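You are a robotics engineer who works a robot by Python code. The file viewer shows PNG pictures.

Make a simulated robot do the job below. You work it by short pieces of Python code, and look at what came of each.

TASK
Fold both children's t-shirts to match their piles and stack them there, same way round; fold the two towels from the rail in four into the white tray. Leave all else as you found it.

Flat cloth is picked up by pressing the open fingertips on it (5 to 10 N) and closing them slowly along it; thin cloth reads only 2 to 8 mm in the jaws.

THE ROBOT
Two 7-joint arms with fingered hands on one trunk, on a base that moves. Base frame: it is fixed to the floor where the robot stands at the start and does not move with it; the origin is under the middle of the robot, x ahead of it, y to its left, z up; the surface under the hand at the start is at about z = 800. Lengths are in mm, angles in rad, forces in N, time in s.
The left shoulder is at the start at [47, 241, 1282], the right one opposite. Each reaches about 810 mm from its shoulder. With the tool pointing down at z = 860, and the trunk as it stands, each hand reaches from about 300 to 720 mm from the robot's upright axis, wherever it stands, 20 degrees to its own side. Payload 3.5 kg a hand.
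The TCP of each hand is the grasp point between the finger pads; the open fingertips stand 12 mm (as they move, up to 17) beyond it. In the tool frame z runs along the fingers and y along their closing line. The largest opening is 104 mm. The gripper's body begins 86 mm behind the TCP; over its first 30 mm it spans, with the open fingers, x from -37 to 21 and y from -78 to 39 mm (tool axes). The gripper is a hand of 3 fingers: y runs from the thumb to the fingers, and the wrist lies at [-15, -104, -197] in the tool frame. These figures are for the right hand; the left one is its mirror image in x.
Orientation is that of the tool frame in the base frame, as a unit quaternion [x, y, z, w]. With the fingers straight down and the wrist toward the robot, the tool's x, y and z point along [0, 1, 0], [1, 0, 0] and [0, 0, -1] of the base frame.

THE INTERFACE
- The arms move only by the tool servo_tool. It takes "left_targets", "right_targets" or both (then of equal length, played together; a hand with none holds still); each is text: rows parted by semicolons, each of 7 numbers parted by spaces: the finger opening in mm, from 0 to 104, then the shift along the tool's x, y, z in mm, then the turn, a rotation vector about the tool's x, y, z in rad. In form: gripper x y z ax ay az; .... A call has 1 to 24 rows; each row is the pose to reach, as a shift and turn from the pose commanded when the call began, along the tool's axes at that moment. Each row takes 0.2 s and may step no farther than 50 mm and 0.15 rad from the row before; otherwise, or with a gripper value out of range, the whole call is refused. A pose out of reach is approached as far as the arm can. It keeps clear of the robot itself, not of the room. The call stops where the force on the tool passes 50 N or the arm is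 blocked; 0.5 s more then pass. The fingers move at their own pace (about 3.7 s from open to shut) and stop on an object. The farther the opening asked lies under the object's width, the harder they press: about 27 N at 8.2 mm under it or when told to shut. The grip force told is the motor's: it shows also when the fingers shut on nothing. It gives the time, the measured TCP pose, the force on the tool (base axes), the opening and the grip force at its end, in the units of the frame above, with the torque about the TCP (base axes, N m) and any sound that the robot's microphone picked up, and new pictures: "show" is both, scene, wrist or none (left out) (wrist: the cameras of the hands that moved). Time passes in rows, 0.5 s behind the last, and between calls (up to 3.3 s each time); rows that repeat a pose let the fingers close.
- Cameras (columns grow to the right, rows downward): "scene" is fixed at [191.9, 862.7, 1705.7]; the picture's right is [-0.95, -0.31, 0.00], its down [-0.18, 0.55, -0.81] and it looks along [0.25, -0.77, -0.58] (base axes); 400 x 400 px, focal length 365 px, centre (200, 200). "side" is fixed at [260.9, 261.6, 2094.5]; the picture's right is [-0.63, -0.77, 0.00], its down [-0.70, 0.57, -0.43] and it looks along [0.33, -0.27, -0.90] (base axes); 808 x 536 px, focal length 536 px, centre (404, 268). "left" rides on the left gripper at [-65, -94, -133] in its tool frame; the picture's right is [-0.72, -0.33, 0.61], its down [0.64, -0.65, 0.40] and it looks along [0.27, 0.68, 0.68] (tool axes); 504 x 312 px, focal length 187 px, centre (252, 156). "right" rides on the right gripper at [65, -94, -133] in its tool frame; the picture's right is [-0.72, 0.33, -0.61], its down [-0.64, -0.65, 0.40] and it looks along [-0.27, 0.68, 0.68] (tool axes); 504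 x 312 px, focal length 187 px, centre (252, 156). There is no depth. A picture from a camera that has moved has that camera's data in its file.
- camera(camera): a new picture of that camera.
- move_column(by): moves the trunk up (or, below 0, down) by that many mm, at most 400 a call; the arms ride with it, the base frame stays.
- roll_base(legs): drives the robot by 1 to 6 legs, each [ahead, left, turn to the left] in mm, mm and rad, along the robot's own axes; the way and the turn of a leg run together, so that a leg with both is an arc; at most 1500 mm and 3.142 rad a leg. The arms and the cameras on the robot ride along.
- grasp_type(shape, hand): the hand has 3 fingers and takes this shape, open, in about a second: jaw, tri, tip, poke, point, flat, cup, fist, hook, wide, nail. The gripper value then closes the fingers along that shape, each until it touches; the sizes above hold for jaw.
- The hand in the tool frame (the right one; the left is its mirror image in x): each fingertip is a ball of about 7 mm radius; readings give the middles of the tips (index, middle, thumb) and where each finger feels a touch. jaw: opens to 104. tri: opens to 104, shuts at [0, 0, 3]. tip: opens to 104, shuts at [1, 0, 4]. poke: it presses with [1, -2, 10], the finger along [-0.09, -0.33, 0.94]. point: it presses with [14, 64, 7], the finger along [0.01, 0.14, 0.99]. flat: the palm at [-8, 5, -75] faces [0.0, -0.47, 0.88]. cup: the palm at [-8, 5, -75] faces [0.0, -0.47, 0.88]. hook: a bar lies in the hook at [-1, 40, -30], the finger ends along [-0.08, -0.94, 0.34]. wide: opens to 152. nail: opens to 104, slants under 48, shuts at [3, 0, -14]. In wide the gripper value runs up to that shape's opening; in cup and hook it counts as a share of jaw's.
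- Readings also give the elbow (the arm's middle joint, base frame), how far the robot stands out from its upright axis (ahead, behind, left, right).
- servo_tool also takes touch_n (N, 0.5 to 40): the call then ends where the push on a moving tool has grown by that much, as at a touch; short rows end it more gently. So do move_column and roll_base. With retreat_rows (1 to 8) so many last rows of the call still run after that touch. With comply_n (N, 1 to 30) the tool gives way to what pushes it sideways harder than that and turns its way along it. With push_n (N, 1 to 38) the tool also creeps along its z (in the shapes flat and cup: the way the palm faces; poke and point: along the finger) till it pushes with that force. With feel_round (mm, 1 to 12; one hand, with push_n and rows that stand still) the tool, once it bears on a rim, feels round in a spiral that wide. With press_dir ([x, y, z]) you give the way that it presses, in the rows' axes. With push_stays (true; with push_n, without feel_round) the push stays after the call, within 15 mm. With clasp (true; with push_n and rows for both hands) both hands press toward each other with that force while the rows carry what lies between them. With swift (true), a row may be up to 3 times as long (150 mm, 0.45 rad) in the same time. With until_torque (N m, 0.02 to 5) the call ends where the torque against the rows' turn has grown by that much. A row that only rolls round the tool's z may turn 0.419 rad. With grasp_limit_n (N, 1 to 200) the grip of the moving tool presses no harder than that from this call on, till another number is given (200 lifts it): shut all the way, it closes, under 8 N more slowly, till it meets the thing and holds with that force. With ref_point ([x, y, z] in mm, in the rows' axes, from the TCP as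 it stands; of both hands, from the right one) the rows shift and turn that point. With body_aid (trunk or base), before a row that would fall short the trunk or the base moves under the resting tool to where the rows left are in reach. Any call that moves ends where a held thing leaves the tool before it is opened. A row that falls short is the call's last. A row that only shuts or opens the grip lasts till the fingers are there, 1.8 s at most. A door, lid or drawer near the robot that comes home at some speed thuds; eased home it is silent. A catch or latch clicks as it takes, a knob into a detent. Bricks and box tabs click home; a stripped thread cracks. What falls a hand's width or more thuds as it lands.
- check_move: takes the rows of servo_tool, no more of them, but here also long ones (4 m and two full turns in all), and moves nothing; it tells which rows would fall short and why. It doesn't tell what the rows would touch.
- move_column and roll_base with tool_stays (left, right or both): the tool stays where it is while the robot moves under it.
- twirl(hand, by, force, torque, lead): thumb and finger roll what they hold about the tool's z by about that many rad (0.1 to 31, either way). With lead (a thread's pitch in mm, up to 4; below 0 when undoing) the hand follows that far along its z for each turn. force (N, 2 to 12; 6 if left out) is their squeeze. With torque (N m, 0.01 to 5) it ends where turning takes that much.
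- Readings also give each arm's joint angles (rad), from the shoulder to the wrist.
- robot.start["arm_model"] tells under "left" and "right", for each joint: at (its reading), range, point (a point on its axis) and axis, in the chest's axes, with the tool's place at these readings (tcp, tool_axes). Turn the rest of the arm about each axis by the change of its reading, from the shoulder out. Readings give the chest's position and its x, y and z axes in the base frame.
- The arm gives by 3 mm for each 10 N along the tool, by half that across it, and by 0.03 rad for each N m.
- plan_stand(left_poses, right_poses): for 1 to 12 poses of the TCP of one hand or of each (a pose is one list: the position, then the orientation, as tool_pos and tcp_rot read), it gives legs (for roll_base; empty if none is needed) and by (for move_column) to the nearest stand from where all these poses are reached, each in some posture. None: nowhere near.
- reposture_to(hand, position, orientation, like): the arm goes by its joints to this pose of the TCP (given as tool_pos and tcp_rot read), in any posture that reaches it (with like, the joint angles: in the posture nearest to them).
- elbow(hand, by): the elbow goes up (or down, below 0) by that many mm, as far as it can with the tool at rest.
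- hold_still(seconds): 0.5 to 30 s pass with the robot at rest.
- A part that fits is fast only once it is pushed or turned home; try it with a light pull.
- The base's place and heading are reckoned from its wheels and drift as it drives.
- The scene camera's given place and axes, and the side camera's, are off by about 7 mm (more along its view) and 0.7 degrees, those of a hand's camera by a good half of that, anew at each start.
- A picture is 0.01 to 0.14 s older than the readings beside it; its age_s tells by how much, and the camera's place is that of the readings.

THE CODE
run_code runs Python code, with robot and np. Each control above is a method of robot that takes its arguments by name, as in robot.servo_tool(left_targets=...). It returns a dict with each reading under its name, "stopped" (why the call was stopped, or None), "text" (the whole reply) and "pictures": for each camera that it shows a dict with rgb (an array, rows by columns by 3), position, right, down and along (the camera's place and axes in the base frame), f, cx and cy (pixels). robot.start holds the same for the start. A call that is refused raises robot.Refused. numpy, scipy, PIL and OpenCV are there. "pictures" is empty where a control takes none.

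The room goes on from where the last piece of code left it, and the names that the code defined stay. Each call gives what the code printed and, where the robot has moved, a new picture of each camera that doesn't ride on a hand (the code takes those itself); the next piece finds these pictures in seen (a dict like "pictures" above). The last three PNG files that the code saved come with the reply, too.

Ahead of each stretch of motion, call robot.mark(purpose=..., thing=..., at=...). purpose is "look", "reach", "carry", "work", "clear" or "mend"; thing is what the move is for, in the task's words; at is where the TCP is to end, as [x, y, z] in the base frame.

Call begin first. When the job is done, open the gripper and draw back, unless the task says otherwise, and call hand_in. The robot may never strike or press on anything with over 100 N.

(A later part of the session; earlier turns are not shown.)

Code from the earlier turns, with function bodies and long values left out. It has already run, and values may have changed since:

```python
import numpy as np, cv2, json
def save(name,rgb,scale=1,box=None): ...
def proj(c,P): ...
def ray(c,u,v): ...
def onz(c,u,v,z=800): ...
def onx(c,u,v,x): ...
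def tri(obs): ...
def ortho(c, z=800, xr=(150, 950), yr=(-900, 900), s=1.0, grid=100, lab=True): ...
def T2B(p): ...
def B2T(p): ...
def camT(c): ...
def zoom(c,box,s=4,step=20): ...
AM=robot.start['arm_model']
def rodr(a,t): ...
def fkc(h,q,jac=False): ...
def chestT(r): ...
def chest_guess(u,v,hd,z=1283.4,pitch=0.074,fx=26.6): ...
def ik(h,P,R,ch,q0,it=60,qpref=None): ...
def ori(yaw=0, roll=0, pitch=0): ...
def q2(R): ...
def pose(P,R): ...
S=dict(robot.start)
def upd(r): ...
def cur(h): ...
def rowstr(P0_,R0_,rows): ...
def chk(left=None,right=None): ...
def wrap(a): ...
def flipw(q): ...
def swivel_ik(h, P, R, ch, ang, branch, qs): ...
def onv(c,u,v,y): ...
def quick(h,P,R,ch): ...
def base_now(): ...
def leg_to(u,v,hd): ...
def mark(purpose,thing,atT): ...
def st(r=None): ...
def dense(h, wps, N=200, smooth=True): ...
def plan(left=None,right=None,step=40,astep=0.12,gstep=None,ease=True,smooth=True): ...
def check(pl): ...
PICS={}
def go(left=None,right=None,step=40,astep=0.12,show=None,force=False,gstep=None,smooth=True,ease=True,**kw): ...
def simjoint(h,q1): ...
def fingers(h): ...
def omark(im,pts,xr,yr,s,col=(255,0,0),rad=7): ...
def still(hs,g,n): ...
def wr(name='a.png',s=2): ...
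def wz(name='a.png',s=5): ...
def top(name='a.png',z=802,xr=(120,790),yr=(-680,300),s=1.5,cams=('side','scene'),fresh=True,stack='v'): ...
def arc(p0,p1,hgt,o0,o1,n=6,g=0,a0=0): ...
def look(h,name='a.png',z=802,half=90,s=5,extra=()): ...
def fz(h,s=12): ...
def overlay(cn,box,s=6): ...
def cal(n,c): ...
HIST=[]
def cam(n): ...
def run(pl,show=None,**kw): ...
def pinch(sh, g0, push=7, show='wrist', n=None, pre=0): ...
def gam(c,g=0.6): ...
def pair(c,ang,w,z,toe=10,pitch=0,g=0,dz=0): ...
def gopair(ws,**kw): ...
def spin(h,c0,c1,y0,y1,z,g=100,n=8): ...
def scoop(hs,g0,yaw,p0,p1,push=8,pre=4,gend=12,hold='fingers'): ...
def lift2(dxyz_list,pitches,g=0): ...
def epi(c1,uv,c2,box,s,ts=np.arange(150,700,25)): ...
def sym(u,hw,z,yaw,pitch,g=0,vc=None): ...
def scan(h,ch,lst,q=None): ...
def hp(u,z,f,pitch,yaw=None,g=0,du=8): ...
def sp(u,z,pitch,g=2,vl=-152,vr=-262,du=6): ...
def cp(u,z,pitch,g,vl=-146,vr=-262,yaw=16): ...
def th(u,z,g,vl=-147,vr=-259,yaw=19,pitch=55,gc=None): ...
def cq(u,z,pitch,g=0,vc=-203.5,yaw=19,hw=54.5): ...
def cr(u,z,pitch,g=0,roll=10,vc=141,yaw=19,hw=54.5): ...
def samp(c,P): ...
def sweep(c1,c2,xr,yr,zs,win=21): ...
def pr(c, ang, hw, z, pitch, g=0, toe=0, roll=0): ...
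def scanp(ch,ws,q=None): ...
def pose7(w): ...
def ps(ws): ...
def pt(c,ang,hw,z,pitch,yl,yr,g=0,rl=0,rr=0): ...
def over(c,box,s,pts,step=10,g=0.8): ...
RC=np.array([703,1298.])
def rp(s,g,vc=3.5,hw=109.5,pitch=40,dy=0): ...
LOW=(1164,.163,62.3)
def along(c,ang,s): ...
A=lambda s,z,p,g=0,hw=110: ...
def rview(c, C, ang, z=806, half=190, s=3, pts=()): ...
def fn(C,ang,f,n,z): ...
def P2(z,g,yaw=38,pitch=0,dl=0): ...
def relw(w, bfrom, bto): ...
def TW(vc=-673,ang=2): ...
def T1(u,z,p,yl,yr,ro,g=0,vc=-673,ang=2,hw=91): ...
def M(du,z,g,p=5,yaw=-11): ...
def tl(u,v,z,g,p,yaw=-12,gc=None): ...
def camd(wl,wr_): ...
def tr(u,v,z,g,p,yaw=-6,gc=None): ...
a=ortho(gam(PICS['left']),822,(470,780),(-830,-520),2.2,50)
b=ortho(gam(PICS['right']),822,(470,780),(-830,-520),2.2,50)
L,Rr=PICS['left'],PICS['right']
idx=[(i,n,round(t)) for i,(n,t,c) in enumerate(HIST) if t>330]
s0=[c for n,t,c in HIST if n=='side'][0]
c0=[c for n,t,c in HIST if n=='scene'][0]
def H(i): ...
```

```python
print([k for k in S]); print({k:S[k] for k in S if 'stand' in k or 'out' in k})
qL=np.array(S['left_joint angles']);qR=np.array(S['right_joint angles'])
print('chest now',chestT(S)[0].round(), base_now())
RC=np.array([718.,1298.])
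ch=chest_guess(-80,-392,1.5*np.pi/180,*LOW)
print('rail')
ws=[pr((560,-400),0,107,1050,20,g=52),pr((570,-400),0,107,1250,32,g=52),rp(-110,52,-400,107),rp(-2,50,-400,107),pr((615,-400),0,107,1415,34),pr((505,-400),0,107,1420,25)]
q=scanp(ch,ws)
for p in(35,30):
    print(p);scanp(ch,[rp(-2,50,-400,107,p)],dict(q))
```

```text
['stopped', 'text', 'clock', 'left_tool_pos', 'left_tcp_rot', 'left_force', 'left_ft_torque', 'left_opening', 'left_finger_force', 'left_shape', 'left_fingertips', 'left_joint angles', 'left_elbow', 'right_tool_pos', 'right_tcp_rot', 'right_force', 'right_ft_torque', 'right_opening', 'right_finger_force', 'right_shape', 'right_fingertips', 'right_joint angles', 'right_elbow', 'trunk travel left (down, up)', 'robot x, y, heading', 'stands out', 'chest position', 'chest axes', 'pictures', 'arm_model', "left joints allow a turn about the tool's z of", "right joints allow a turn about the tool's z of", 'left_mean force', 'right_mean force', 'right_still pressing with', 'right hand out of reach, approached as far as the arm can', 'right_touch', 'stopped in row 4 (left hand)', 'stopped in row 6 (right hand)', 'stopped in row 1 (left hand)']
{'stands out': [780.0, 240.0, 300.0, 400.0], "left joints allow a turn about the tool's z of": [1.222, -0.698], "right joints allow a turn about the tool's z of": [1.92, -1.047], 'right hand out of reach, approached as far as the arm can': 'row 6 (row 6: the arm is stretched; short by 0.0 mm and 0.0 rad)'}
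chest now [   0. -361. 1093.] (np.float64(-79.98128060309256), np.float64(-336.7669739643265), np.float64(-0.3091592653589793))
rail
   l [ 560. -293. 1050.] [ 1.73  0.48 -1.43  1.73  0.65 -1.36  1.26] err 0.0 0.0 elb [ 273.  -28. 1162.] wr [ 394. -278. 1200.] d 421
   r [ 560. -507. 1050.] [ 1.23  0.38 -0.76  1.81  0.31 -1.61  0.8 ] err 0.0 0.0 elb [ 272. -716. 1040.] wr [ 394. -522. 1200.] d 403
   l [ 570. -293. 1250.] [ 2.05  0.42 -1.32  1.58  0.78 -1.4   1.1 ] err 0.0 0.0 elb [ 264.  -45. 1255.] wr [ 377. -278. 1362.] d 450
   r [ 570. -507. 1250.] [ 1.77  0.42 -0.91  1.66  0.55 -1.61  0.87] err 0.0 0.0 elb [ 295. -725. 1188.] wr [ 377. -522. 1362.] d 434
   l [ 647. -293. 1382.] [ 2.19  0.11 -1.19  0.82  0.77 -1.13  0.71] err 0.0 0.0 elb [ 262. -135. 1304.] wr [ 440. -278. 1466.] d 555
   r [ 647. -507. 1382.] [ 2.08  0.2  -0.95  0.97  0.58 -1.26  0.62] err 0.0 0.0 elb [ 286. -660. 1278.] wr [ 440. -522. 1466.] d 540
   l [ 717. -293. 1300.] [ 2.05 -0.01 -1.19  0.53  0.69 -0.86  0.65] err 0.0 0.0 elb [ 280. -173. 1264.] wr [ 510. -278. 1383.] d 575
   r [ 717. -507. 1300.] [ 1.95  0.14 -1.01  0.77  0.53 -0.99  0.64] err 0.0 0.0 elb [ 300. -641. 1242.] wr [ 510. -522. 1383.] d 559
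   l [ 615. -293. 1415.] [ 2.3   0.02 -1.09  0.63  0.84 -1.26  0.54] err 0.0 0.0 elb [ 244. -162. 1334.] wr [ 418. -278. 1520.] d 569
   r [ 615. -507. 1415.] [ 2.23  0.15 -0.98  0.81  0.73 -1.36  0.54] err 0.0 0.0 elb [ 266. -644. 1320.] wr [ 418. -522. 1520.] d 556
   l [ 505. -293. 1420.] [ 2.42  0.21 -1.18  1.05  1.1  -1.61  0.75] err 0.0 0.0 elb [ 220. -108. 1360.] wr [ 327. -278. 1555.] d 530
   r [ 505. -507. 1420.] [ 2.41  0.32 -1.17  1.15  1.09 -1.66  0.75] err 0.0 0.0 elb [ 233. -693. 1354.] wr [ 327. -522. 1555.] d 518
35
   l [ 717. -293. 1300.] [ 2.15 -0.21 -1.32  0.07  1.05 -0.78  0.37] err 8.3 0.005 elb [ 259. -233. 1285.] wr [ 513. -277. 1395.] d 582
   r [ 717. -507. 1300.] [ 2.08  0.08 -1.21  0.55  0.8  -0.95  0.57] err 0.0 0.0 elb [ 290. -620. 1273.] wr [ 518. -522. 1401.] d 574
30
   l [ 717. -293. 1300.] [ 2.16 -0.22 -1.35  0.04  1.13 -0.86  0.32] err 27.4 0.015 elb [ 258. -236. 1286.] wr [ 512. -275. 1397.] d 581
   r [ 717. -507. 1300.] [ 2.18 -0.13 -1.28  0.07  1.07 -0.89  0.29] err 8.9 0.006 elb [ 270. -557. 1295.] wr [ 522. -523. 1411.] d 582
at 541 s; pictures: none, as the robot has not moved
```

```python
print(np.array(AM['left']['range']).round(2).T)
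C2=(445,-185)
def layw(C,ang=45,hw=107,g=0):
    return [pr(along(C,ang,s),ang,hw,z,p,g=g) for s,z,p in[(-142,1075,25),(-128,1020,24),(-85,990,22),(-10,925,18),(58,860,14),(100,828,10)]]
for b in[(-135,-400,31),(-150,-420,33)]:
    print(b); ch=chest_guess(b[0],b[1],np.radians(b[2]),*LOW)
    W=layw(C2); q2=scanp(ch,[W[0],W[2],W[3],W[5]],dict(q))
print('pinch')
for b in[(-110,40,-22),(-110,0,-22),(-105,-40,-20)]:
    print(b); ch=chest_guess(b[0],b[1],np.radians(b[2]),*LOW)
    c=along(C2,-45,-15)
    ws=[pt(c,-45,91,z,0,-38,-38,g=35) for z in(900,824,960)]
    scanp(ch,ws,dict(q2)); print(camd(*ws[0]))
```

```text
[[-1.15 -0.4  -2.57  0.03 -2.86 -2.01 -3.  ]
 [ 2.97  2.57  2.57  2.51  2.86  2.01  3.  ]]
(-135, -400, 31)
   l [ 269. -210. 1075.] [ 2.38 -0.14 -1.82  1.97  1.24 -1.75  2.29] err 0.0 0.0 elb [  52.  -87. 1333.] wr [ 132. -325. 1210.] d 368
   r [ 420. -361. 1075.] [ 1.54  1.38 -1.16  2.42  0.88 -1.02  0.98] err 0.0 0.0 elb [ 280. -771. 1157.] wr [ 305. -498. 1210.] d 259
   l [ 309. -169.  990.] [ 2.04 -0.05 -1.91  1.88  0.91 -1.75  2.2 ] err 0.0 0.0 elb [  81.  -40. 1242.] wr [ 178. -280. 1134.] d 389
   r [ 461. -321.  990.] [ 1.34  1.19 -1.22  2.21  0.64 -0.93  0.99] err 0.0 0.0 elb [ 310. -729. 1118.] wr [ 350. -452. 1134.] d 313
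   l [ 362. -116.  925.] [ 1.69  0.07 -1.79  1.63  0.59 -1.64  1.89] err 0.0 0.0 elb [  74.   -1. 1142.] wr [ 238. -219. 1080.] d 440
   r [ 514. -268.  925.] [ 1.27  0.93 -1.23  1.83  0.63 -0.86  0.85] err 0.0 0.0 elb [ 334. -661. 1079.] wr [ 411. -392. 1080.] d 400
   l [440. -39. 828.] [ 1.39 -0.02 -1.54  0.93  0.44 -1.19  1.45] err 0.0 0.0 elb [  73.  -36. 1060.] wr [ 332. -125. 1004.] d 545
   r [ 591. -190.  828.] [ 1.31  0.44 -1.26  0.95  0.91 -0.65  0.38] err 0.0 0.0 elb [ 337. -517. 1050.] wr [ 505. -298. 1004.] d 542
(-150, -420, 33)
   l [ 269. -210. 1075.] [ 2.31 -0.11 -1.81  1.92  1.14 -1.74  2.2 ] err 0.0 0.0 elb [  32.  -87. 1317.] wr [ 132. -325. 1210.] d 380
   r [ 420. -361. 1075.] [ 1.55  1.36 -1.17  2.37  0.87 -1.03  0.98] err 0.0 0.0 elb [ 282. -771. 1156.] wr [ 305. -498. 1210.] d 272
   l [ 309. -169.  990.] [ 1.97 -0.03 -1.87  1.8   0.83 -1.72  2.08] err 0.0 0.0 elb [  55.  -45. 1224.] wr [ 178. -280. 1134.] d 405
   r [ 461. -321.  990.] [ 1.35  1.18 -1.23  2.15  0.65 -0.93  0.99] err 0.0 0.0 elb [ 309. -728. 1117.] wr [ 350. -452. 1134.] d 327
   l [ 362. -116.  925.] [ 1.64  0.05 -1.73  1.52  0.54 -1.58  1.78] err 0.0 0.0 elb [  47.  -20. 1129.] wr [ 238. -219. 1080.] d 460
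   r [ 514. -268.  925.] [ 1.28  0.91 -1.23  1.76  0.65 -0.85  0.84] err 0.0 0.0 elb [ 330. -660. 1080.] wr [ 411. -392. 1080.] d 414
   l [440. -39. 828.] [ 1.39 -0.16 -1.49  0.64  0.45 -1.05  1.33] err 0.0 0.0 elb [  62.  -87. 1065.] wr [ 332. -125. 1004.] d 569
   r [ 591. -190.  828.] [ 1.33  0.39 -1.25  0.8   0.98 -0.62  0.29] err 0.0 0.0 elb [ 325. -505. 1055.] wr [ 505. -298. 1004.] d 557
pinch
(-110, 40, -22)
   l [ 499. -110.  900.] [ 1.46  0.48 -1.38  1.52  0.87 -1.16  0.82] err 0.0 0.0 elb [ 351.  236. 1090.] wr [ 426.  -34. 1097.] d 460
   r [ 370. -239.  900.] [ 1.48  0.4  -1.48  1.79  0.7  -1.65  1.61] err 0.0 0.0 elb [ 102. -403. 1091.] wr [ 278. -186. 1097.] d 408
   l [ 499. -110.  824.] [ 1.29  0.44 -1.35  1.43  0.72 -1.04  0.81] err 0.0 0.0 elb [ 336.  230. 1044.] wr [ 426.  -34. 1021.] d 476
   r [ 370. -239.  824.] [ 1.35  0.38 -1.55  1.7   0.56 -1.53  1.64] err 0.0 0.0 elb [  94. -394. 1053.] wr [ 278. -186. 1021.] d 427
   l [ 499. -110.  960.] [ 1.54  0.48 -1.31  1.55  0.95 -1.27  0.79] err 0.0 0.0 elb [ 356.  234. 1115.] wr [ 426.  -34. 1157.] d 455
   r [ 370. -239.  960.] [ 1.78  0.41 -1.63  1.81  0.96 -1.6   1.69] err 0.0 0.0 elb [ 108. -408. 1171.] wr [ 278. -186. 1157.] d 403
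55.0
(-110, 0, -22)
   l [ 499. -110.  900.] [ 1.45  0.61 -1.37  1.64  0.88 -1.14  0.82] err 0.0 0.0 elb [ 348.  235. 1091.] wr [ 426.  -34. 1097.] d 438
   r [ 370. -239.  900.] [ 1.51  0.3  -1.52  1.77  0.72 -1.69  1.69] err 0.0 0.0 elb [ 122. -418. 1096.] wr [ 278. -186. 1097.] d 413
   l [ 499. -110.  824.] [ 1.27  0.57 -1.35  1.55  0.73 -1.04  0.8 ] err 0.0 0.0 elb [ 334.  229. 1045.] wr [ 426.  -34. 1021.] d 455
   r [ 370. -239.  824.] [ 1.38  0.28 -1.61  1.67  0.58 -1.57  1.73] err 0.0 0.0 elb [ 114. -410. 1057.] wr [ 278. -186. 1021.] d 431
   l [ 499. -110.  960.] [ 1.53  0.61 -1.3   1.66  0.97 -1.26  0.78] err 0.0 0.0 elb [ 353.  233. 1115.] wr [ 426.  -34. 1157.] d 433
   r [ 370. -239.  960.] [ 1.82  0.3  -1.68  1.79  1.   -1.61  1.79] err 0.0 0.0 elb [ 128. -421. 1183.] wr [ 278. -186. 1157.] d 408
55.0
(-105, -40, -20)
   l [ 499. -110.  900.] [ 1.44  0.68 -1.38  1.72  0.9  -1.13  0.79] err 0.0 0.0 elb [ 340.  233. 1093.] wr [ 426.  -34. 1097.] d 423
   r [ 370. -239.  900.] [ 1.54  0.24 -1.57  1.79  0.75 -1.74  1.81] err 0.0 0.0 elb [ 152. -436. 1103.] wr [ 278. -186. 1097.] d 408
   l [ 499. -110.  824.] [ 1.25  0.64 -1.35  1.63  0.75 -1.02  0.77] err 0.0 0.0 elb [ 326.  227. 1047.] wr [ 426.  -34. 1021.] d 441
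   r [ 370. -239.  824.] [ 1.42  0.22 -1.67  1.7   0.62 -1.62  1.85] err 0.0 0.0 elb [ 144. -428. 1064.] wr [ 278. -186. 1021.] d 427
   l [ 499. -110.  960.] [ 1.52  0.68 -1.29  1.74  1.   -1.25  0.75] err 0.0 0.0 elb [ 345.  231. 1115.] wr [ 426.  -34. 1157.] d 418
   r [ 370. -239.  960.] [ 1.88  0.23 -1.73  1.81  1.06 -1.62  1.91] err 0.0 0.0 elb [ 156. -434. 1199.] wr [ 278. -186. 1157.] d 403
55.0
at 541 s; pictures: none, as the robot has not moved
```

```python
C2=(480,-185)
for b in[(-140,-330,28),(-140,-290,25),(-140,-360,28)]:
    print(b); ch=chest_guess(b[0],b[1],np.radians(b[2]),*LOW)
    W=layw(C2); q2=scanp(ch,[W[0],W[2],W[3],W[5]],dict(q))
print('pinch')
for b in[(-105,-40,-20),(-100,-90,-19)]:
    print(b); ch=chest_guess(b[0],b[1],np.radians(b[2]),*LOW)
    c=along(C2,-45,-15)
    ws=[pt(c,-45,91,z,0,-38,-38,g=35) for z in(824,960)]
    scanp(ch,ws,dict(q2))
```

```text
(-140, -330, 28)
   l [ 304. -210. 1075.] [ 2.34 -0.33 -1.8   1.69  1.26 -1.78  2.22] err 0.0 0.0 elb [  81.  -80. 1314.] wr [ 167. -325. 1210.] d 429
   r [ 455. -361. 1075.] [ 1.5   1.52 -1.14  2.27  1.1  -0.78  0.67] err 0.0 0.0 elb [ 225. -748. 1163.] wr [ 340. -498. 1210.] d 299
   l [ 344. -169.  990.] [ 2.   -0.24 -1.87  1.62  0.95 -1.77  2.15] err 0.0 0.0 elb [ 112.  -35. 1227.] wr [ 213. -280. 1134.] d 442
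   r [ 496. -321.  990.] [ 1.33  1.3  -1.2   2.07  0.86 -0.72  0.73] err 0.0 0.0 elb [ 268. -706. 1128.] wr [ 385. -452. 1134.] d 345
   l [ 397. -116.  925.] [ 1.67 -0.12 -1.76  1.4   0.61 -1.66  1.88] err 0.0 0.0 elb [ 110.    2. 1135.] wr [ 273. -219. 1080.] d 482
   r [ 549. -268.  925.] [ 1.27  1.   -1.2   1.71  0.85 -0.71  0.59] err 0.0 0.0 elb [ 308. -635. 1086.] wr [ 446. -392. 1080.] d 424
   l [475. -39. 828.] [ 1.39 -0.26 -1.52  0.59  0.43 -1.15  1.44] err 0.0 0.0 elb [ 106.  -48. 1066.] wr [ 367. -125. 1004.] d 572
   r [ 626. -190.  828.] [ 1.32  0.44 -1.2   0.78  1.18 -0.61 -0.  ] err 0.0 0.0 elb [ 328. -472. 1055.] wr [ 540. -298. 1004.] d 558
(-140, -290, 25)
   l [ 304. -210. 1075.] [ 2.36 -0.4  -1.79  1.61  1.33 -1.81  2.25] err 1.4 0.003 elb [  92.  -75. 1313.] wr [ 168. -324. 1210.] d 444
   r [ 455. -361. 1075.] [ 1.48  1.55 -1.13  2.22  1.23 -0.72  0.51] err 0.0 0.0 elb [ 194. -732. 1165.] wr [ 340. -498. 1210.] d 309
   l [ 344. -169.  990.] [ 2.02 -0.31 -1.88  1.57  1.02 -1.8   2.2 ] err 0.0 0.0 elb [ 128.  -31. 1230.] wr [ 213. -280. 1134.] d 452
   r [ 496. -321.  990.] [ 1.32  1.33 -1.19  2.05  0.97 -0.66  0.6 ] err 0.0 0.0 elb [ 243. -693. 1130.] wr [ 385. -452. 1134.] d 351
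   l [ 397. -116.  925.] [ 1.69 -0.17 -1.79  1.39  0.67 -1.71  1.95] err 0.0 0.0 elb [ 131.   14. 1141.] wr [ 273. -219. 1080.] d 483
   r [ 549. -268.  925.] [ 1.26  1.02 -1.19  1.7   0.94 -0.67  0.48] err 0.0 0.0 elb [ 289. -623. 1087.] wr [ 446. -392. 1080.] d 426
   l [475. -39. 828.] [ 1.39 -0.23 -1.54  0.71  0.43 -1.26  1.53] err 0.0 0.0 elb [ 119.  -12. 1064.] wr [ 367. -125. 1004.] d 564
   r [ 626. -190.  828.] [ 1.3   0.46 -1.18  0.8   1.23 -0.62 -0.09] err 0.0 0.0 elb [ 319. -462. 1053.] wr [ 540. -298. 1004.] d 556
(-140, -360, 28)
   l [ 304. -210. 1075.] [ 2.33 -0.24 -1.82  1.77  1.23 -1.77  2.22] err 0.0 0.0 elb [  78.  -82. 1317.] wr [ 167. -325. 1210.] d 412
   r [ 455. -361. 1075.] [ 1.51  1.41 -1.14  2.26  1.01 -0.86  0.75] err 0.0 0.0 elb [ 250. -757. 1156.] wr [ 340. -498. 1210.] d 301
   l [ 344. -169.  990.] [ 2.   -0.15 -1.88  1.68  0.92 -1.75  2.14] err 0.0 0.0 elb [ 106.  -39. 1228.] wr [ 213. -280. 1134.] d 430
   r [ 496. -321.  990.] [ 1.34  1.2  -1.2   2.05  0.8  -0.79  0.78] err 0.0 0.0 elb [ 286. -713. 1119.] wr [ 385. -452. 1134.] d 351
   l [ 397. -116.  925.] [ 1.67 -0.04 -1.76  1.44  0.6  -1.64  1.86] err 0.0 0.0 elb [ 103.   -4. 1135.] wr [ 273. -219. 1080.] d 474
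   r [ 549. -268.  925.] [ 1.28  0.91 -1.21  1.67  0.8  -0.74  0.63] err 0.0 0.0 elb [ 317. -640. 1080.] wr [ 446. -392. 1080.] d 433
   l [475. -39. 828.] [ 1.4  -0.2  -1.51  0.62  0.44 -1.12  1.41] err 0.0 0.0 elb [ 103.  -58. 1066.] wr [ 367. -125. 1004.] d 570
   r [ 626. -190.  828.] [ 1.35  0.32 -1.19  0.62  1.2  -0.59 -0.06] err 0.0 0.0 elb [ 322. -464. 1059.] wr [ 540. -298. 1004.] d 570
pinch
(-105, -40, -20)
   l [ 534. -110.  824.] [ 1.33  0.6  -1.41  1.46  0.85 -0.93  0.68] err 0.0 0.0 elb [ 335.  213. 1060.] wr [ 461.  -34. 1021.] d 471
   r [ 405. -239.  824.] [ 1.24  0.15 -1.41  1.53  0.43 -1.65  1.59] err 0.0 0.0 elb [ 136. -403. 1021.] wr [ 313. -186. 1021.] d 459
   l [ 534. -110.  960.] [ 1.55  0.64 -1.31  1.58  1.05 -1.19  0.64] err 0.0 0.0 elb [ 348.  220. 1120.] wr [ 461.  -34. 1157.] d 449
   r [ 405. -239.  960.] [ 1.76  0.18 -1.61  1.64  0.96 -1.66  1.76] err 0.0 0.0 elb [ 164. -423. 1168.] wr [ 313. -186. 1157.] d 437
(-100, -90, -19)
   l [ 534. -110.  824.] [ 1.31  0.73 -1.42  1.57  0.88 -0.89  0.66] err 0.0 0.0 elb [ 327.  208. 1066.] wr [ 461.  -34. 1021.] d 452
   r [ 405. -239.  824.] [ 1.23  0.05 -1.44  1.5   0.42 -1.71  1.66] err 0.0 0.0 elb [ 157. -418. 1019.] wr [ 313. -186. 1021.] d 465
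   l [ 534. -110.  960.] [ 1.54  0.77 -1.31  1.68  1.09 -1.16  0.6 ] err 0.0 0.0 elb [ 338.  215. 1122.] wr [ 461.  -34. 1157.] d 430
   r [ 405. -239.  960.] [ 1.8   0.07 -1.66  1.61  1.02 -1.68  1.86] err 0.0 0.0 elb [ 188. -435. 1179.] wr [ 313. -186. 1157.] d 443
at 541 s; pictures: none, as the robot has not moved
```

```python
mark('reach','purple towel',[645,-400,1382])
r=upd(robot.move_column(by=70)); print(r['stopped'],chestT(S)[0].round(),cur('left')[0].round(),cur('right')[0].round())
r=upd(robot.roll_base(legs=[leg_to(-84,-402,0.5)])); st(r); print(np.round(base_now(),3),chestT(S)[0].round())
for n in['side','scene','left','right']: cam(n)
pts=list(fingers('left'))+list(fingers('right'))
save('a.png',over(PICS['side'],(350,60,560,300),4.5,pts,10))
wr('b.png',2)
```

```text
None [ -23. -353. 1162.] [ 601. -575.  980.] [ 558. -723.  983.]
stopped: None | t 544.6 | []
  left [ 636.4 -423.3  982. ] z [ 0.28 -0.01 -0.96] y [ 0.96 -0.04  0.28] open 61.4 gf 0.1 F [ 0.6 -0.2  1.1] q [ 1.38 -0.13 -0.87  0.94  0.17 -1.2   0.79] elb [ 280. -220. 1074.]
  right [ 639.6 -577.5  985.2] z [ 0.27  0.09 -0.96] y [0.91 0.3  0.28] open 51.0 gf 0.2 F [-0.2  0.3 -0.1] q [ 1.17  0.27 -0.42  1.26  0.57 -1.18  0.02] elb [ 256. -711. 1023.]
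[ -81.2  -397.15   -0.  ] [ -25. -400. 1162.]
at 545 s; pictures: scene, side, a.png, b.png
```

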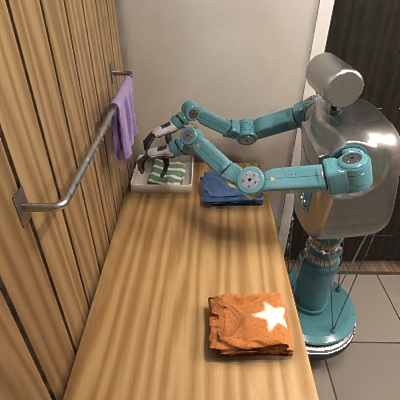

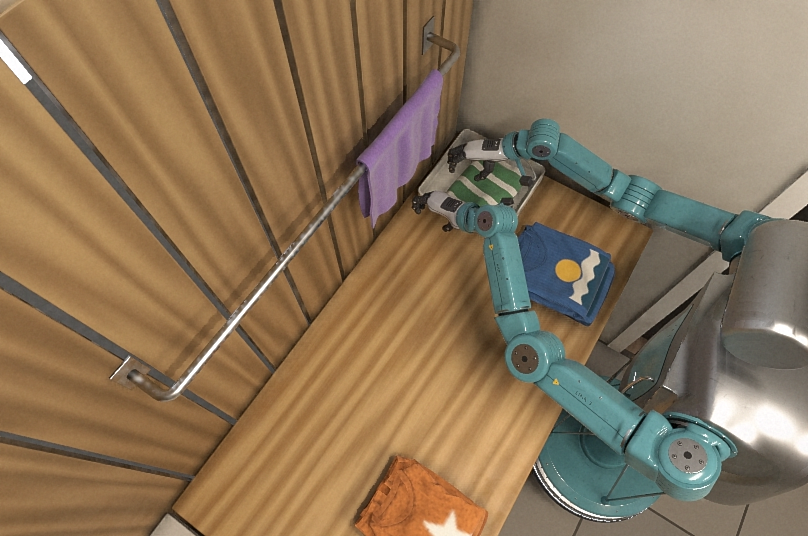

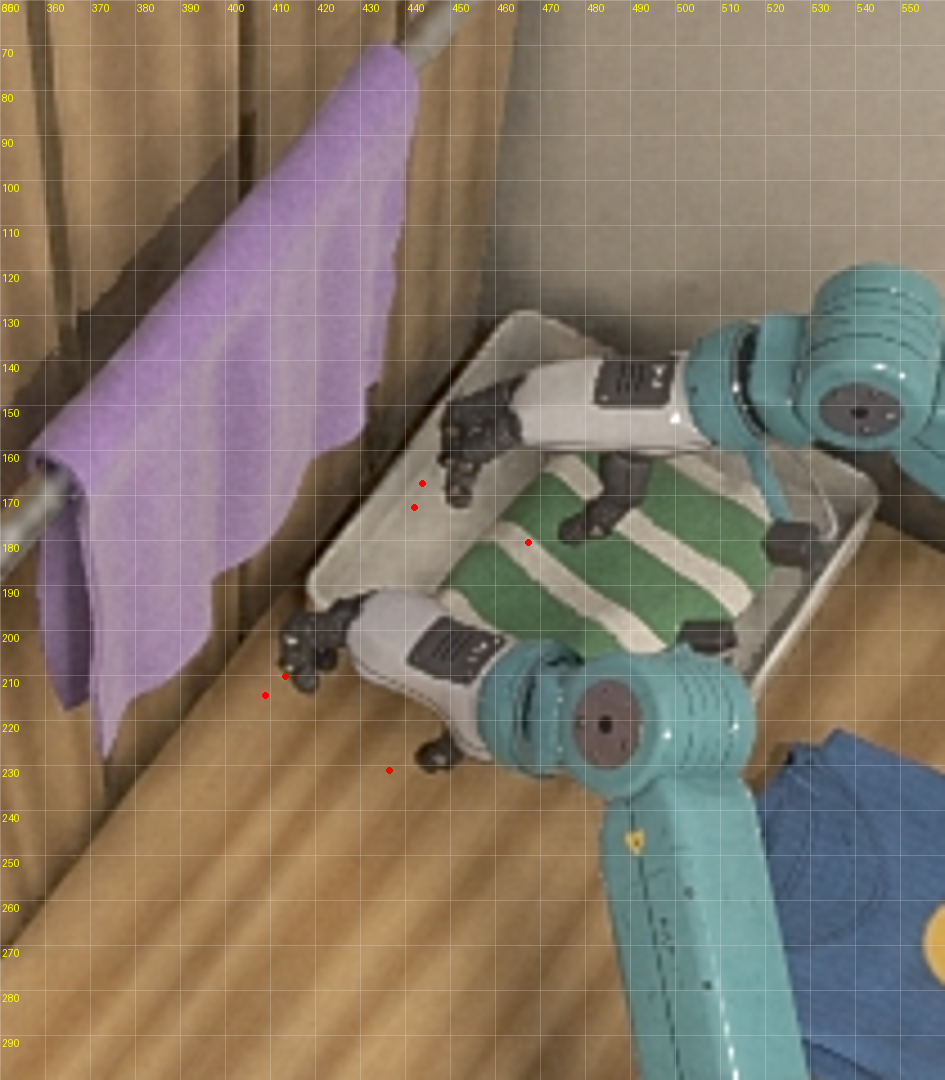

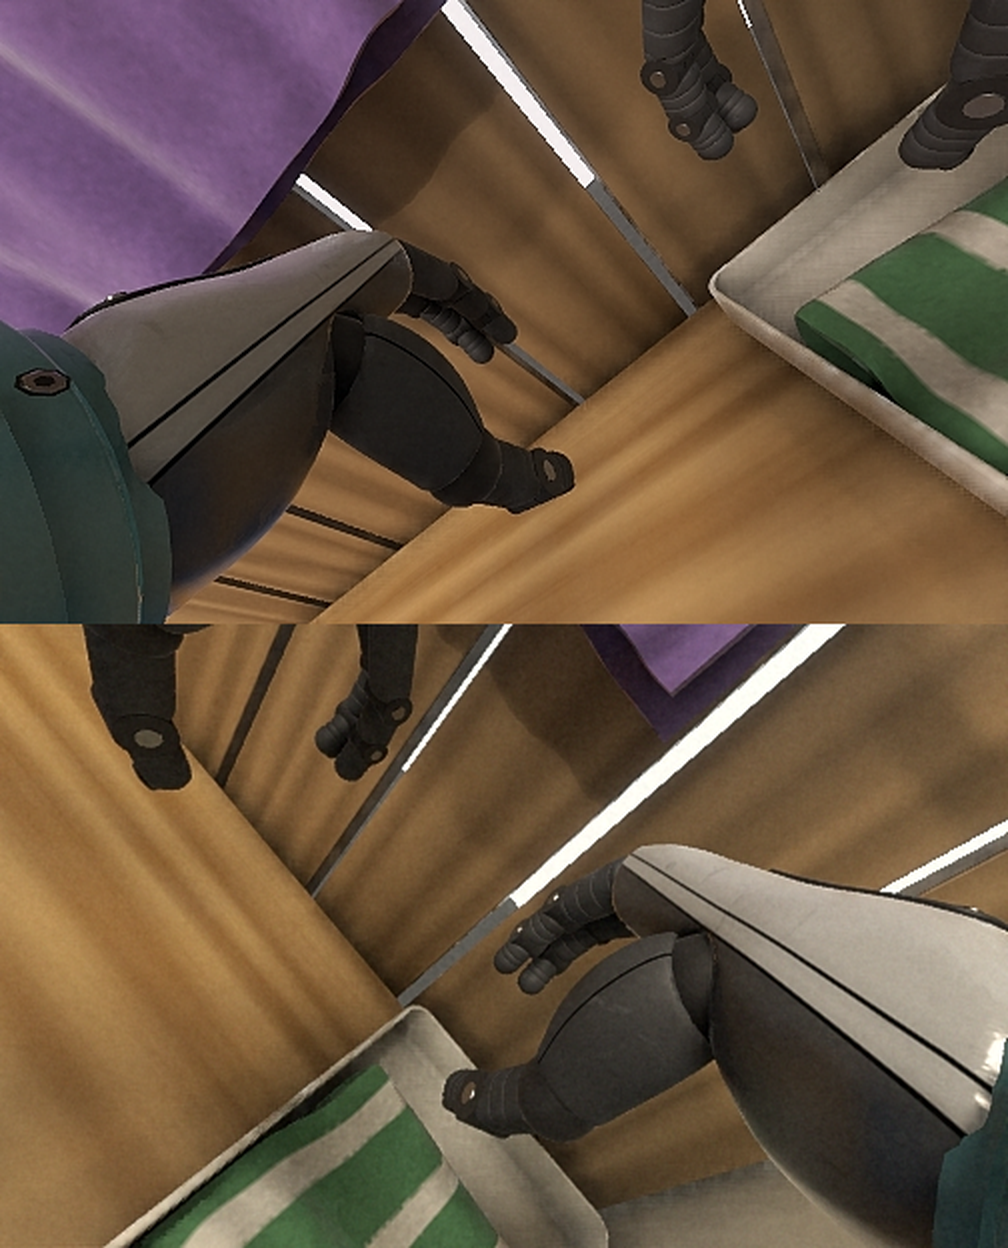

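```python
sd=PICS['side']
fl,fr=fingers('left'),fingers('right')
for nm,P,px in(('Lthumb',fl[2],(350+433/4.5,60+758/4.5)),('Rthumb',fr[2],(350+574/4.5,60+530/4.5)),('Lfing',fl[0],(350+307/4.5,60+680/4.5)),('Rfing',fr[0],(350+459/4.5,60+495/4.5))):
    print(nm,P.round(),onz(sd,*px,P[2]).round(),(P-onz(sd,*px,P[2])).round())
L,Rr=PICS['left'],PICS['right']
print('tray corner',tri([(L,716/2,272/2),(Rr,413/2,(1007-624)/2)]))
print('purple right front corner',tri([(L,372/2,33/2),(Rr,672/2,(693-624)/2)]))
print('wall/table line', onz(L,530/2,445/2),onz(L,700/2,312/2),onz(Rr,190/2,(750-624)/2),onz(Rr,400/2,(1003-624)/2),onz(L,300/2,623/2))
```

```text
Lthumb [ 600. -421.  969.] [ 584. -440.  969.] [16. 19.  0.]
Rthumb [ 609. -587.  973.] [ 591. -608.  973.] [18. 21.  0.]
Lfing [ 672. -430.  988.] [ 661. -435.  988.] [11.  5.  0.]
Rfing [ 669. -562.  990.] [ 653. -582.  990.] [17. 21.  0.]
tray corner (array([ 711.8, -545.9,  883. ]), array([4.9, 4.9]))
purple right front corner (array([ 860.9, -485.3, 1147.2]), array([3.3, 3.3]))
wall/table line [ 778.9  -315.05  800.  ] [ 777.65 -533.81  800.  ] [ 776.06 -194.33  800.  ] [ 778.69 -532.02  800.  ] [784.05 110.03 800.  ]
at 545 s; pictures: none, as the robot has not moved
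```

```python
RC=np.array([715.,1298.])
w1=pt((590,-462),0,88,1075,20,0,10,g=56)
w2=pr((565,-410),0,105,1250,32,g=52)
w3=pr((600,-403),0,107,1362,39,g=52)
w4=rp(-100,52,-403,107)
for w in(w1,w2,w3,w4): print(camd(*w))
print(camd((0,*cur('left')),(0,*cur('right'))))
mark('reach','purple towel',[w4[0][1][0],-403,w4[0][1][2]])
r=gopair([w1,w2,w3,w4],step=42,show='wrist',grasp_limit_n=200); st(r)
cam('side');cam('scene');wr('a.png',2)
```

```text
71.0
80.0
84.0
84.0
74.0
stopped: None | t 547.7 | []
  left [ 649.9 -296.1 1375.1] z [ 0.64  0.   -0.77] y [ 0.77 -0.    0.64] open 53.7 gf 0.1 F [ 1.2 -0.3  2.4] q [ 2.03  0.05 -0.74  0.84  0.4  -1.24  0.52] elb [ 279. -164. 1265.]
  right [ 650.5 -510.2 1375.1] z [ 0.64 -0.   -0.77] y [0.77 0.   0.64] open 52.5 gf 0.1 F [-0.8  0.4  0.6] q [ 2.01  0.04 -0.68  0.84  0.36 -1.24  0.48] elb [ 279. -635. 1262.]
at 548 s; pictures: scene, side, a.png
```

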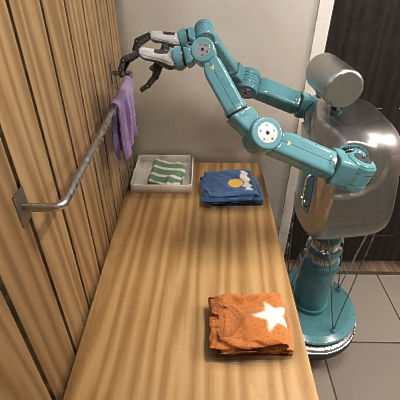

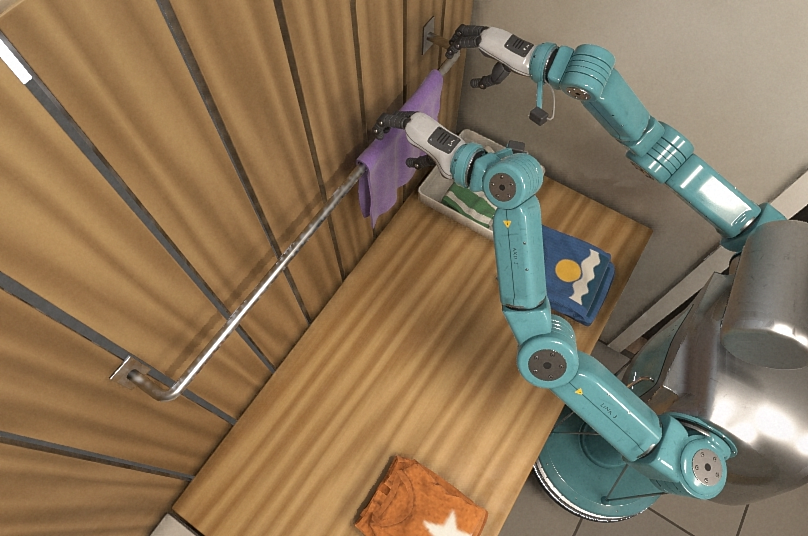

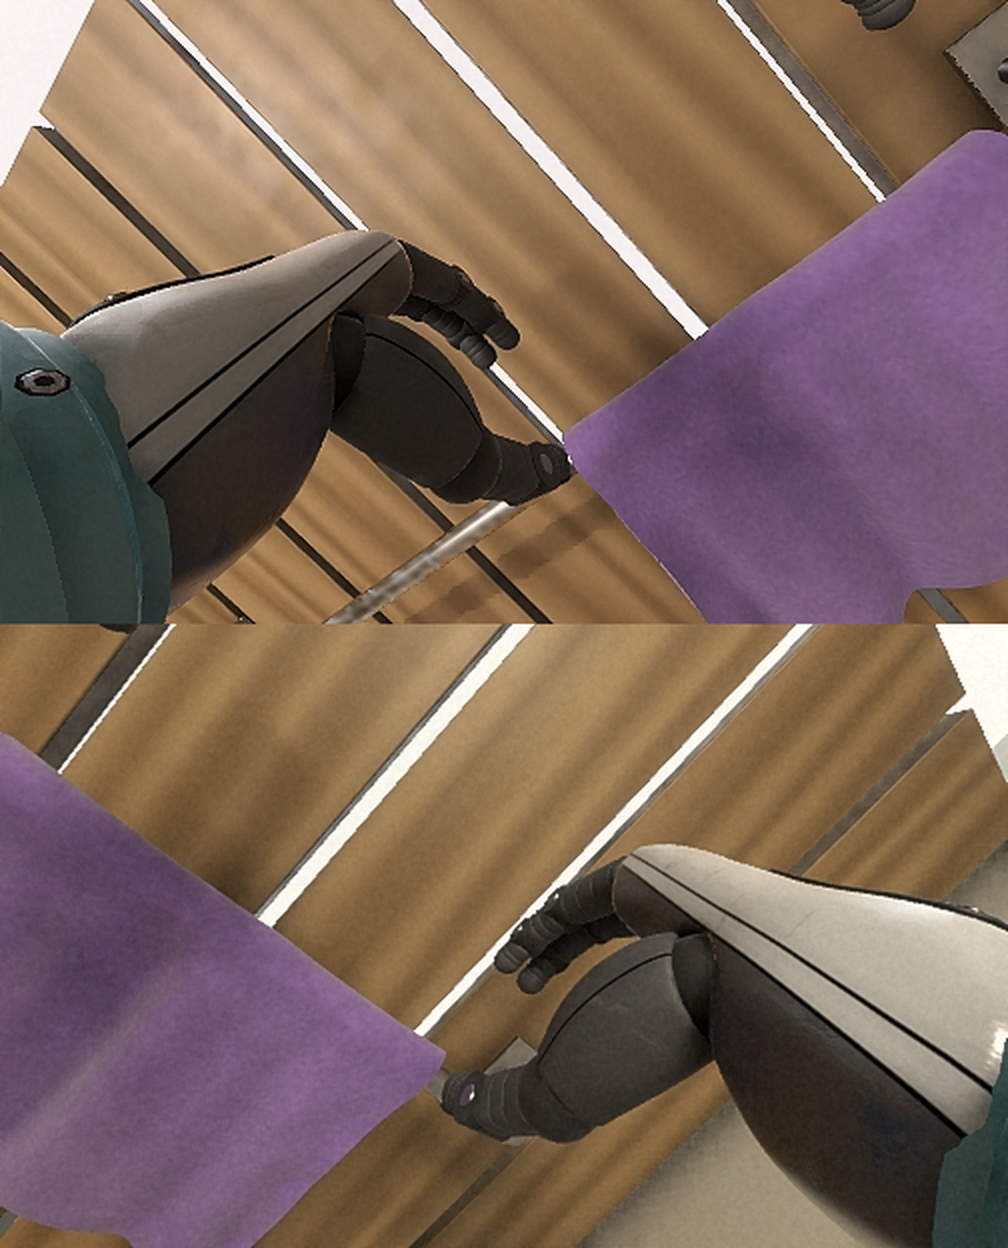

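```python
L,Rr=PICS['left'],PICS['right']
def sil(c,col):
    im=np.asarray(c['rgb']).astype(float)
    m=(im[...,2]>im[...,1]+8) if col=='p' else ((im[...,1]>im[...,0]+5)|((im.min(2)>170)&False))
    out=[]
    for x in range(0,504,6):
        ys=np.nonzero(m[:,x]&np.roll(m[:,x],-1)&np.roll(m[:,x],-3)&np.roll(m[:,x],-6))[0]
        if len(ys): out.append((x+.5,ys[0]))
    return out
for nm,c,col,xs in(('pL',L,'p',(290,480)),('pR',Rr,'p',(10,215)),('gL',H(288),'g',(295,480)),('gR',H(289),'g',(10,205))):
    P=np.array([onz(c,x,y,1314) for x,y in sil(c,col) if xs[0]<x<xs[1]])
    k=np.polyfit(P[:,1],P[:,0],1); print(nm,c['position'].round(),'u at ends',P[[0,-1]].round().tolist(),'slope',np.degrees(k[0]).round(2),'mean',P[:,:2].mean(0).round(1))
print('ends',onz(L,565/2,432/2,1314),onz(Rr,446/2,(1053-624)/2,1314),onz(L,968/2,130/2,1314))
print('green ends',onz(H(288),366/1.3,(1505-1217)/1.3,1314),onz(H(289),(940-655)/1.3,(1492-1217)/1.3,1314))
pts=list(fingers('left'))+list(fingers('right'))
save('a.png',over(PICS['side'],(340,10,520,230),5,pts,10))
save('b.png',over(PICS['scene'],(100,20,200,170),7,pts,10))
```

```text
pL [ 492. -361. 1419.] u at ends [[717.0, -293.0, 1314.0], [722.0, -523.0, 1314.0]] slope -1.2 mean [ 717.1 -416. ]
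pR [ 494. -443. 1417.] u at ends [[713.0, -273.0, 1314.0], [718.0, -510.0, 1314.0]] slope -0.86 mean [ 713.  -380.4]
gL [ 478.   46. 1418.] u at ends [[699.0, 103.0, 1314.0], [703.0, -114.0, 1314.0]] slope -0.97 mean [700.7 -13.9]
gR [ 479.  -48. 1416.] u at ends [[695.0, 119.0, 1314.0], [699.0, -105.0, 1314.0]] slope -1.11 mean [697.5  19.1]
ends [ 718.94 -272.18 1314.  ] [ 720.14 -531.27 1314.  ] [ 726.03 -535.54 1314.  ]
green ends [ 693.04  134.33 1314.  ] [ 705.14 -129.01 1314.  ]
at 548 s; pictures: a.png, b.png
```

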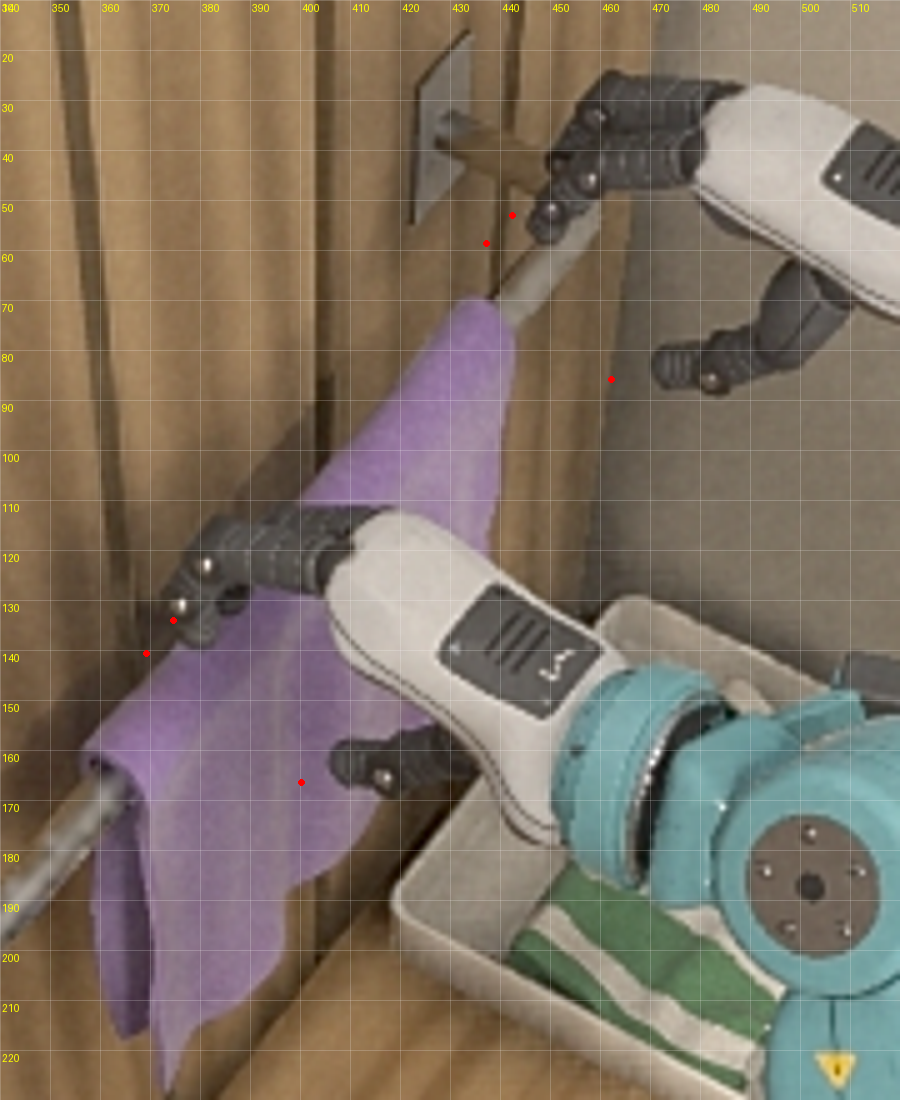

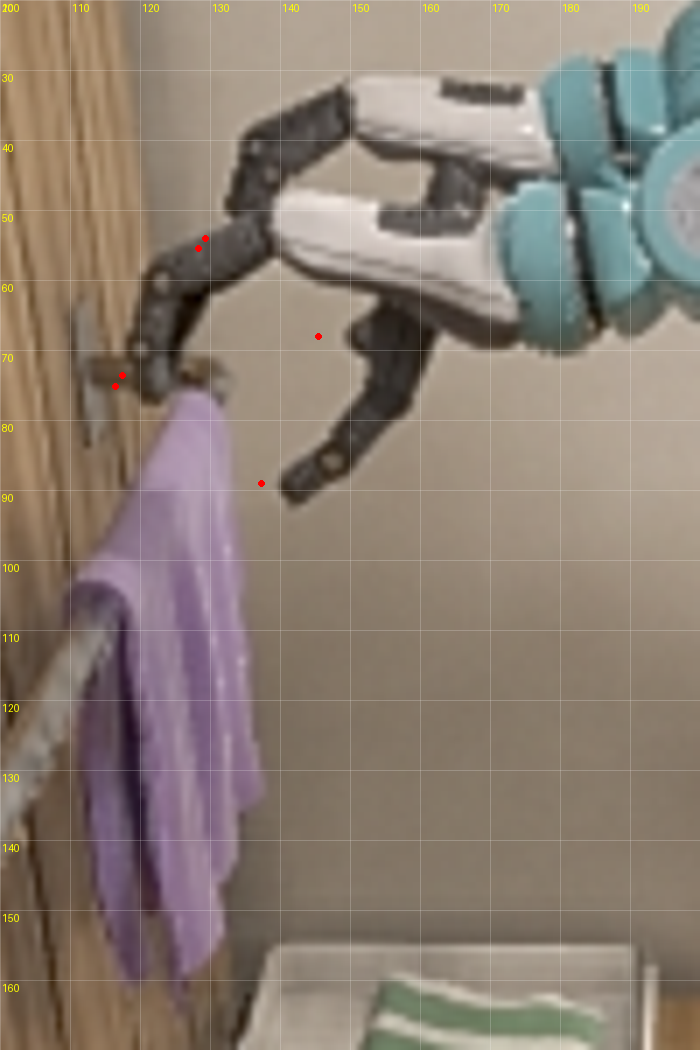

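```python
RC=np.array([719.,1298.])
def rp2(s,g,vc=-402,hw=106,pitch=40,dy=0):
    p=np.radians(pitch); c=RC+s*np.array([np.sin(p),-np.cos(p)])+dy*np.array([np.cos(p),np.sin(p)])
    return pr((c[0],vc),0.7,hw,c[1],pitch,g=g)
mark('reach','purple towel',[RC[0],-402,RC[1]])
r=gopair([rp2(-24,52),rp2(-2,50)],step=14,show='wrist'); st(r)
cam('side');cam('scene');wr('a.png',2)
save('b.png',zoom(gam(PICS['scene'],.8),(100,50,170,170),8,10))
print(fingers('left').round(),fingers('right').round())
```

```text
stopped: None | t 550.0 | []
  left [ 716.8 -295.9 1298.8] z [ 0.64  0.01 -0.77] y [0.77 0.01 0.64] open 49.9 gf 0.1 F [ 1.3 -0.4  2.6] q [ 1.96 -0.04 -0.76  0.54  0.34 -0.93  0.51] elb [ 284. -192. 1245.]
  right [ 719.8 -507.8 1299.3] z [ 0.64  0.01 -0.77] y [0.77 0.   0.64] open 50.8 gf 0.1 F [-0.6  0.4  0.9] q [ 1.98 -0.04 -0.81  0.48  0.41 -0.88  0.49] elb [ 281. -609. 1252.]
[[ 744. -301. 1316.]
 [ 743. -285. 1316.]
 [ 694. -296. 1275.]] [[ 746. -502. 1317.]
 [ 747. -519. 1317.]
 [ 696. -508. 1276.]]
at 551 s; pictures: scene, side, a.png, b.png
```

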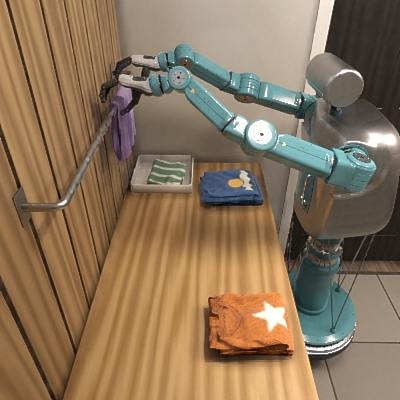

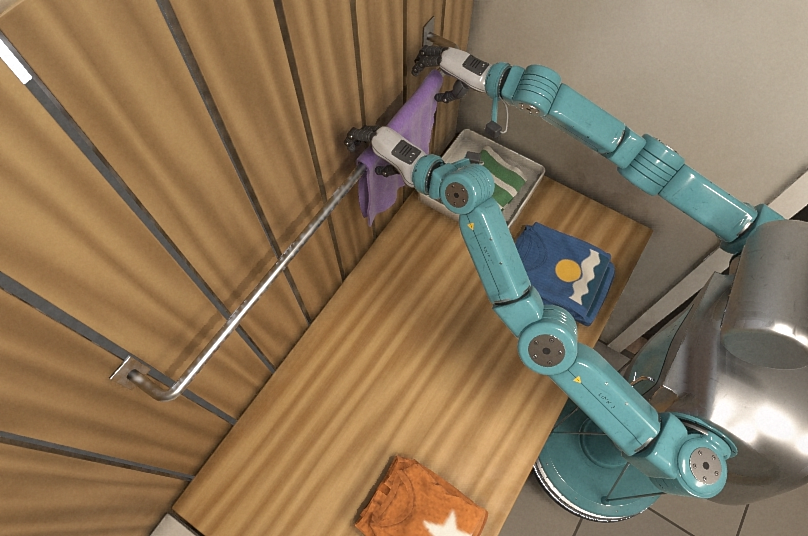

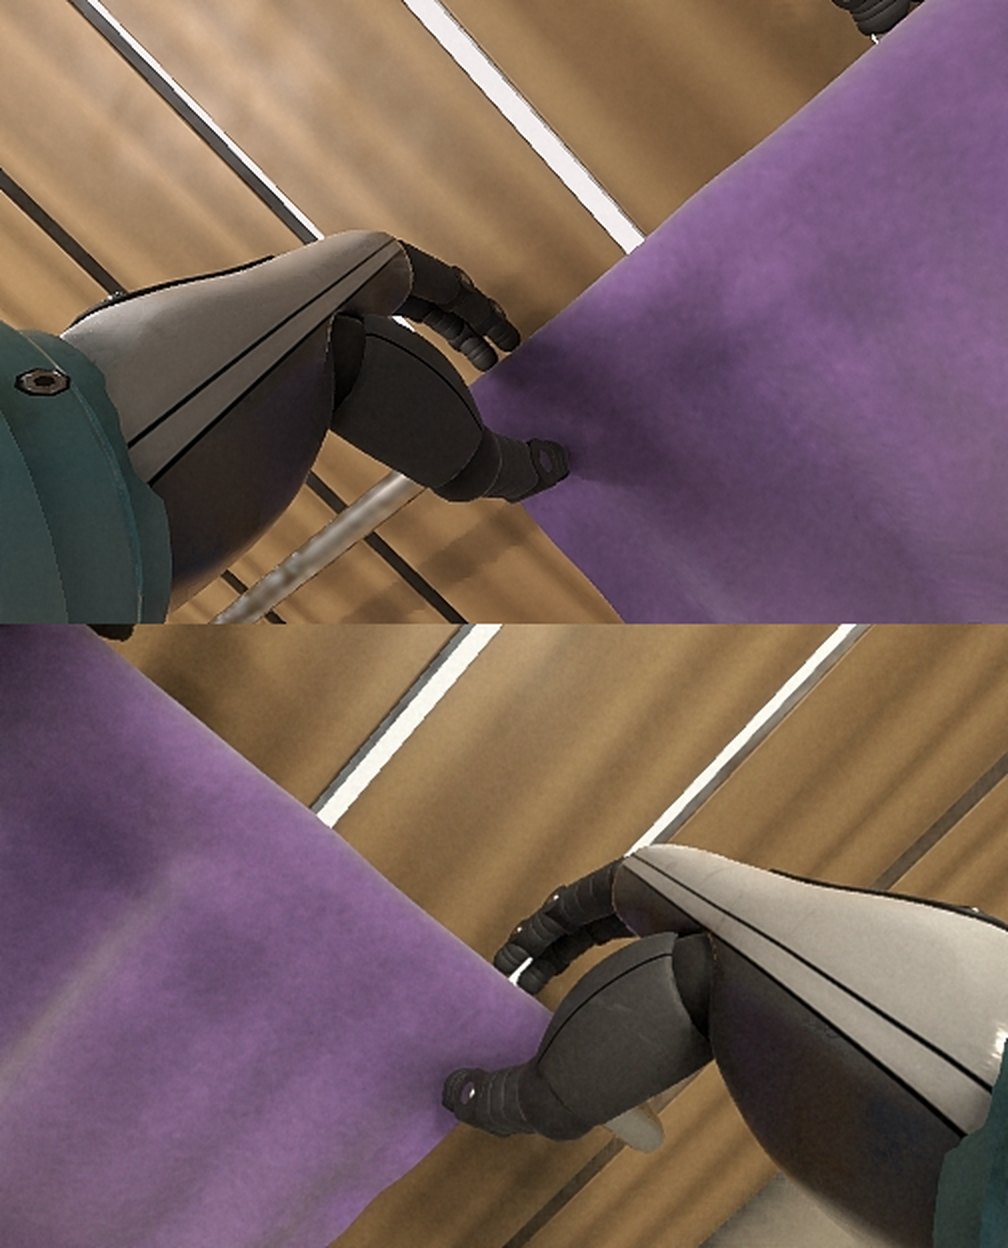

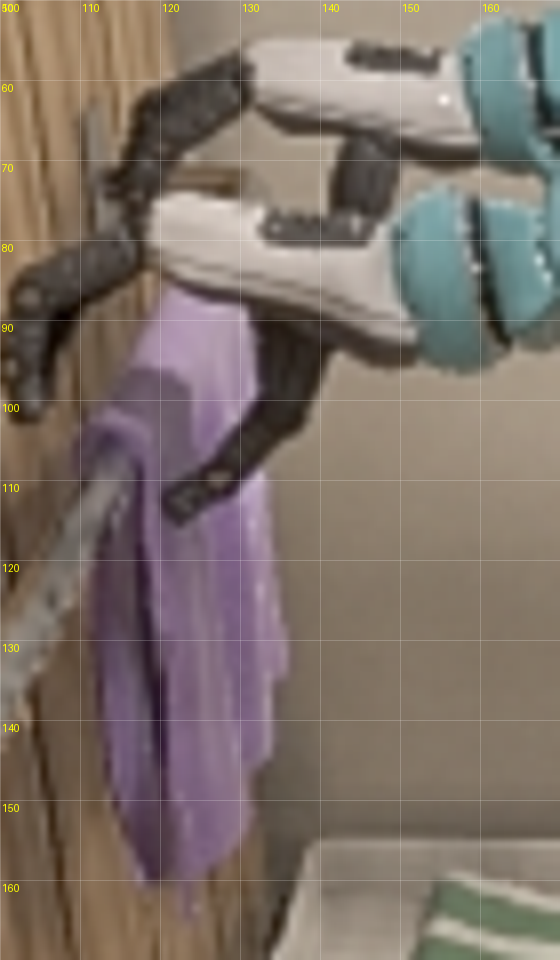

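```python
mark('reach','purple towel',[RC[0],-402,RC[1]])
w=rp2(-2,0)
gs=[45,40,35,30,25,20,10,0,0]
pl={'left':[(g,np.array(w[0][1]),w[0][2]) for g in gs],'right':[(g,np.array(w[1][1]),w[1][2]) for g in gs]}
r=run(pl,show='wrist',grasp_limit_n=9); st(r)
cam('scene');wr('a.png',2)
save('b.png',zoom(gam(PICS['scene'],.8),(100,50,170,170),8,10))
print(fingers('left').round(),fingers('right').round())
```

```text
stopped: None | t 554.5 | []
  left [ 716.1 -296.8 1298.9] z [ 0.64  0.01 -0.77] y [0.77 0.02 0.64] open 20.7 gf 9.2 F [-1.8 -0.5  2.3] q [ 1.97 -0.03 -0.85  0.53  0.4  -0.92  0.56] elb [ 283. -190. 1249.]
  right [ 718.3 -508.2 1298.2] z [ 0.64  0.01 -0.77] y [0.77 0.01 0.64] open 21.4 gf 8.7 F [-3.9  0.4  0.6] q [ 1.97 -0.03 -0.81  0.51  0.42 -0.89  0.48] elb [ 282. -612. 1249.]
[[ 728. -302. 1305.]
 [ 730. -286. 1306.]
 [ 703. -297. 1284.]] [[ 732. -502. 1306.]
 [ 734. -519. 1307.]
 [ 705. -508. 1284.]]
at 555 s; pictures: scene, side, a.png, b.png
```

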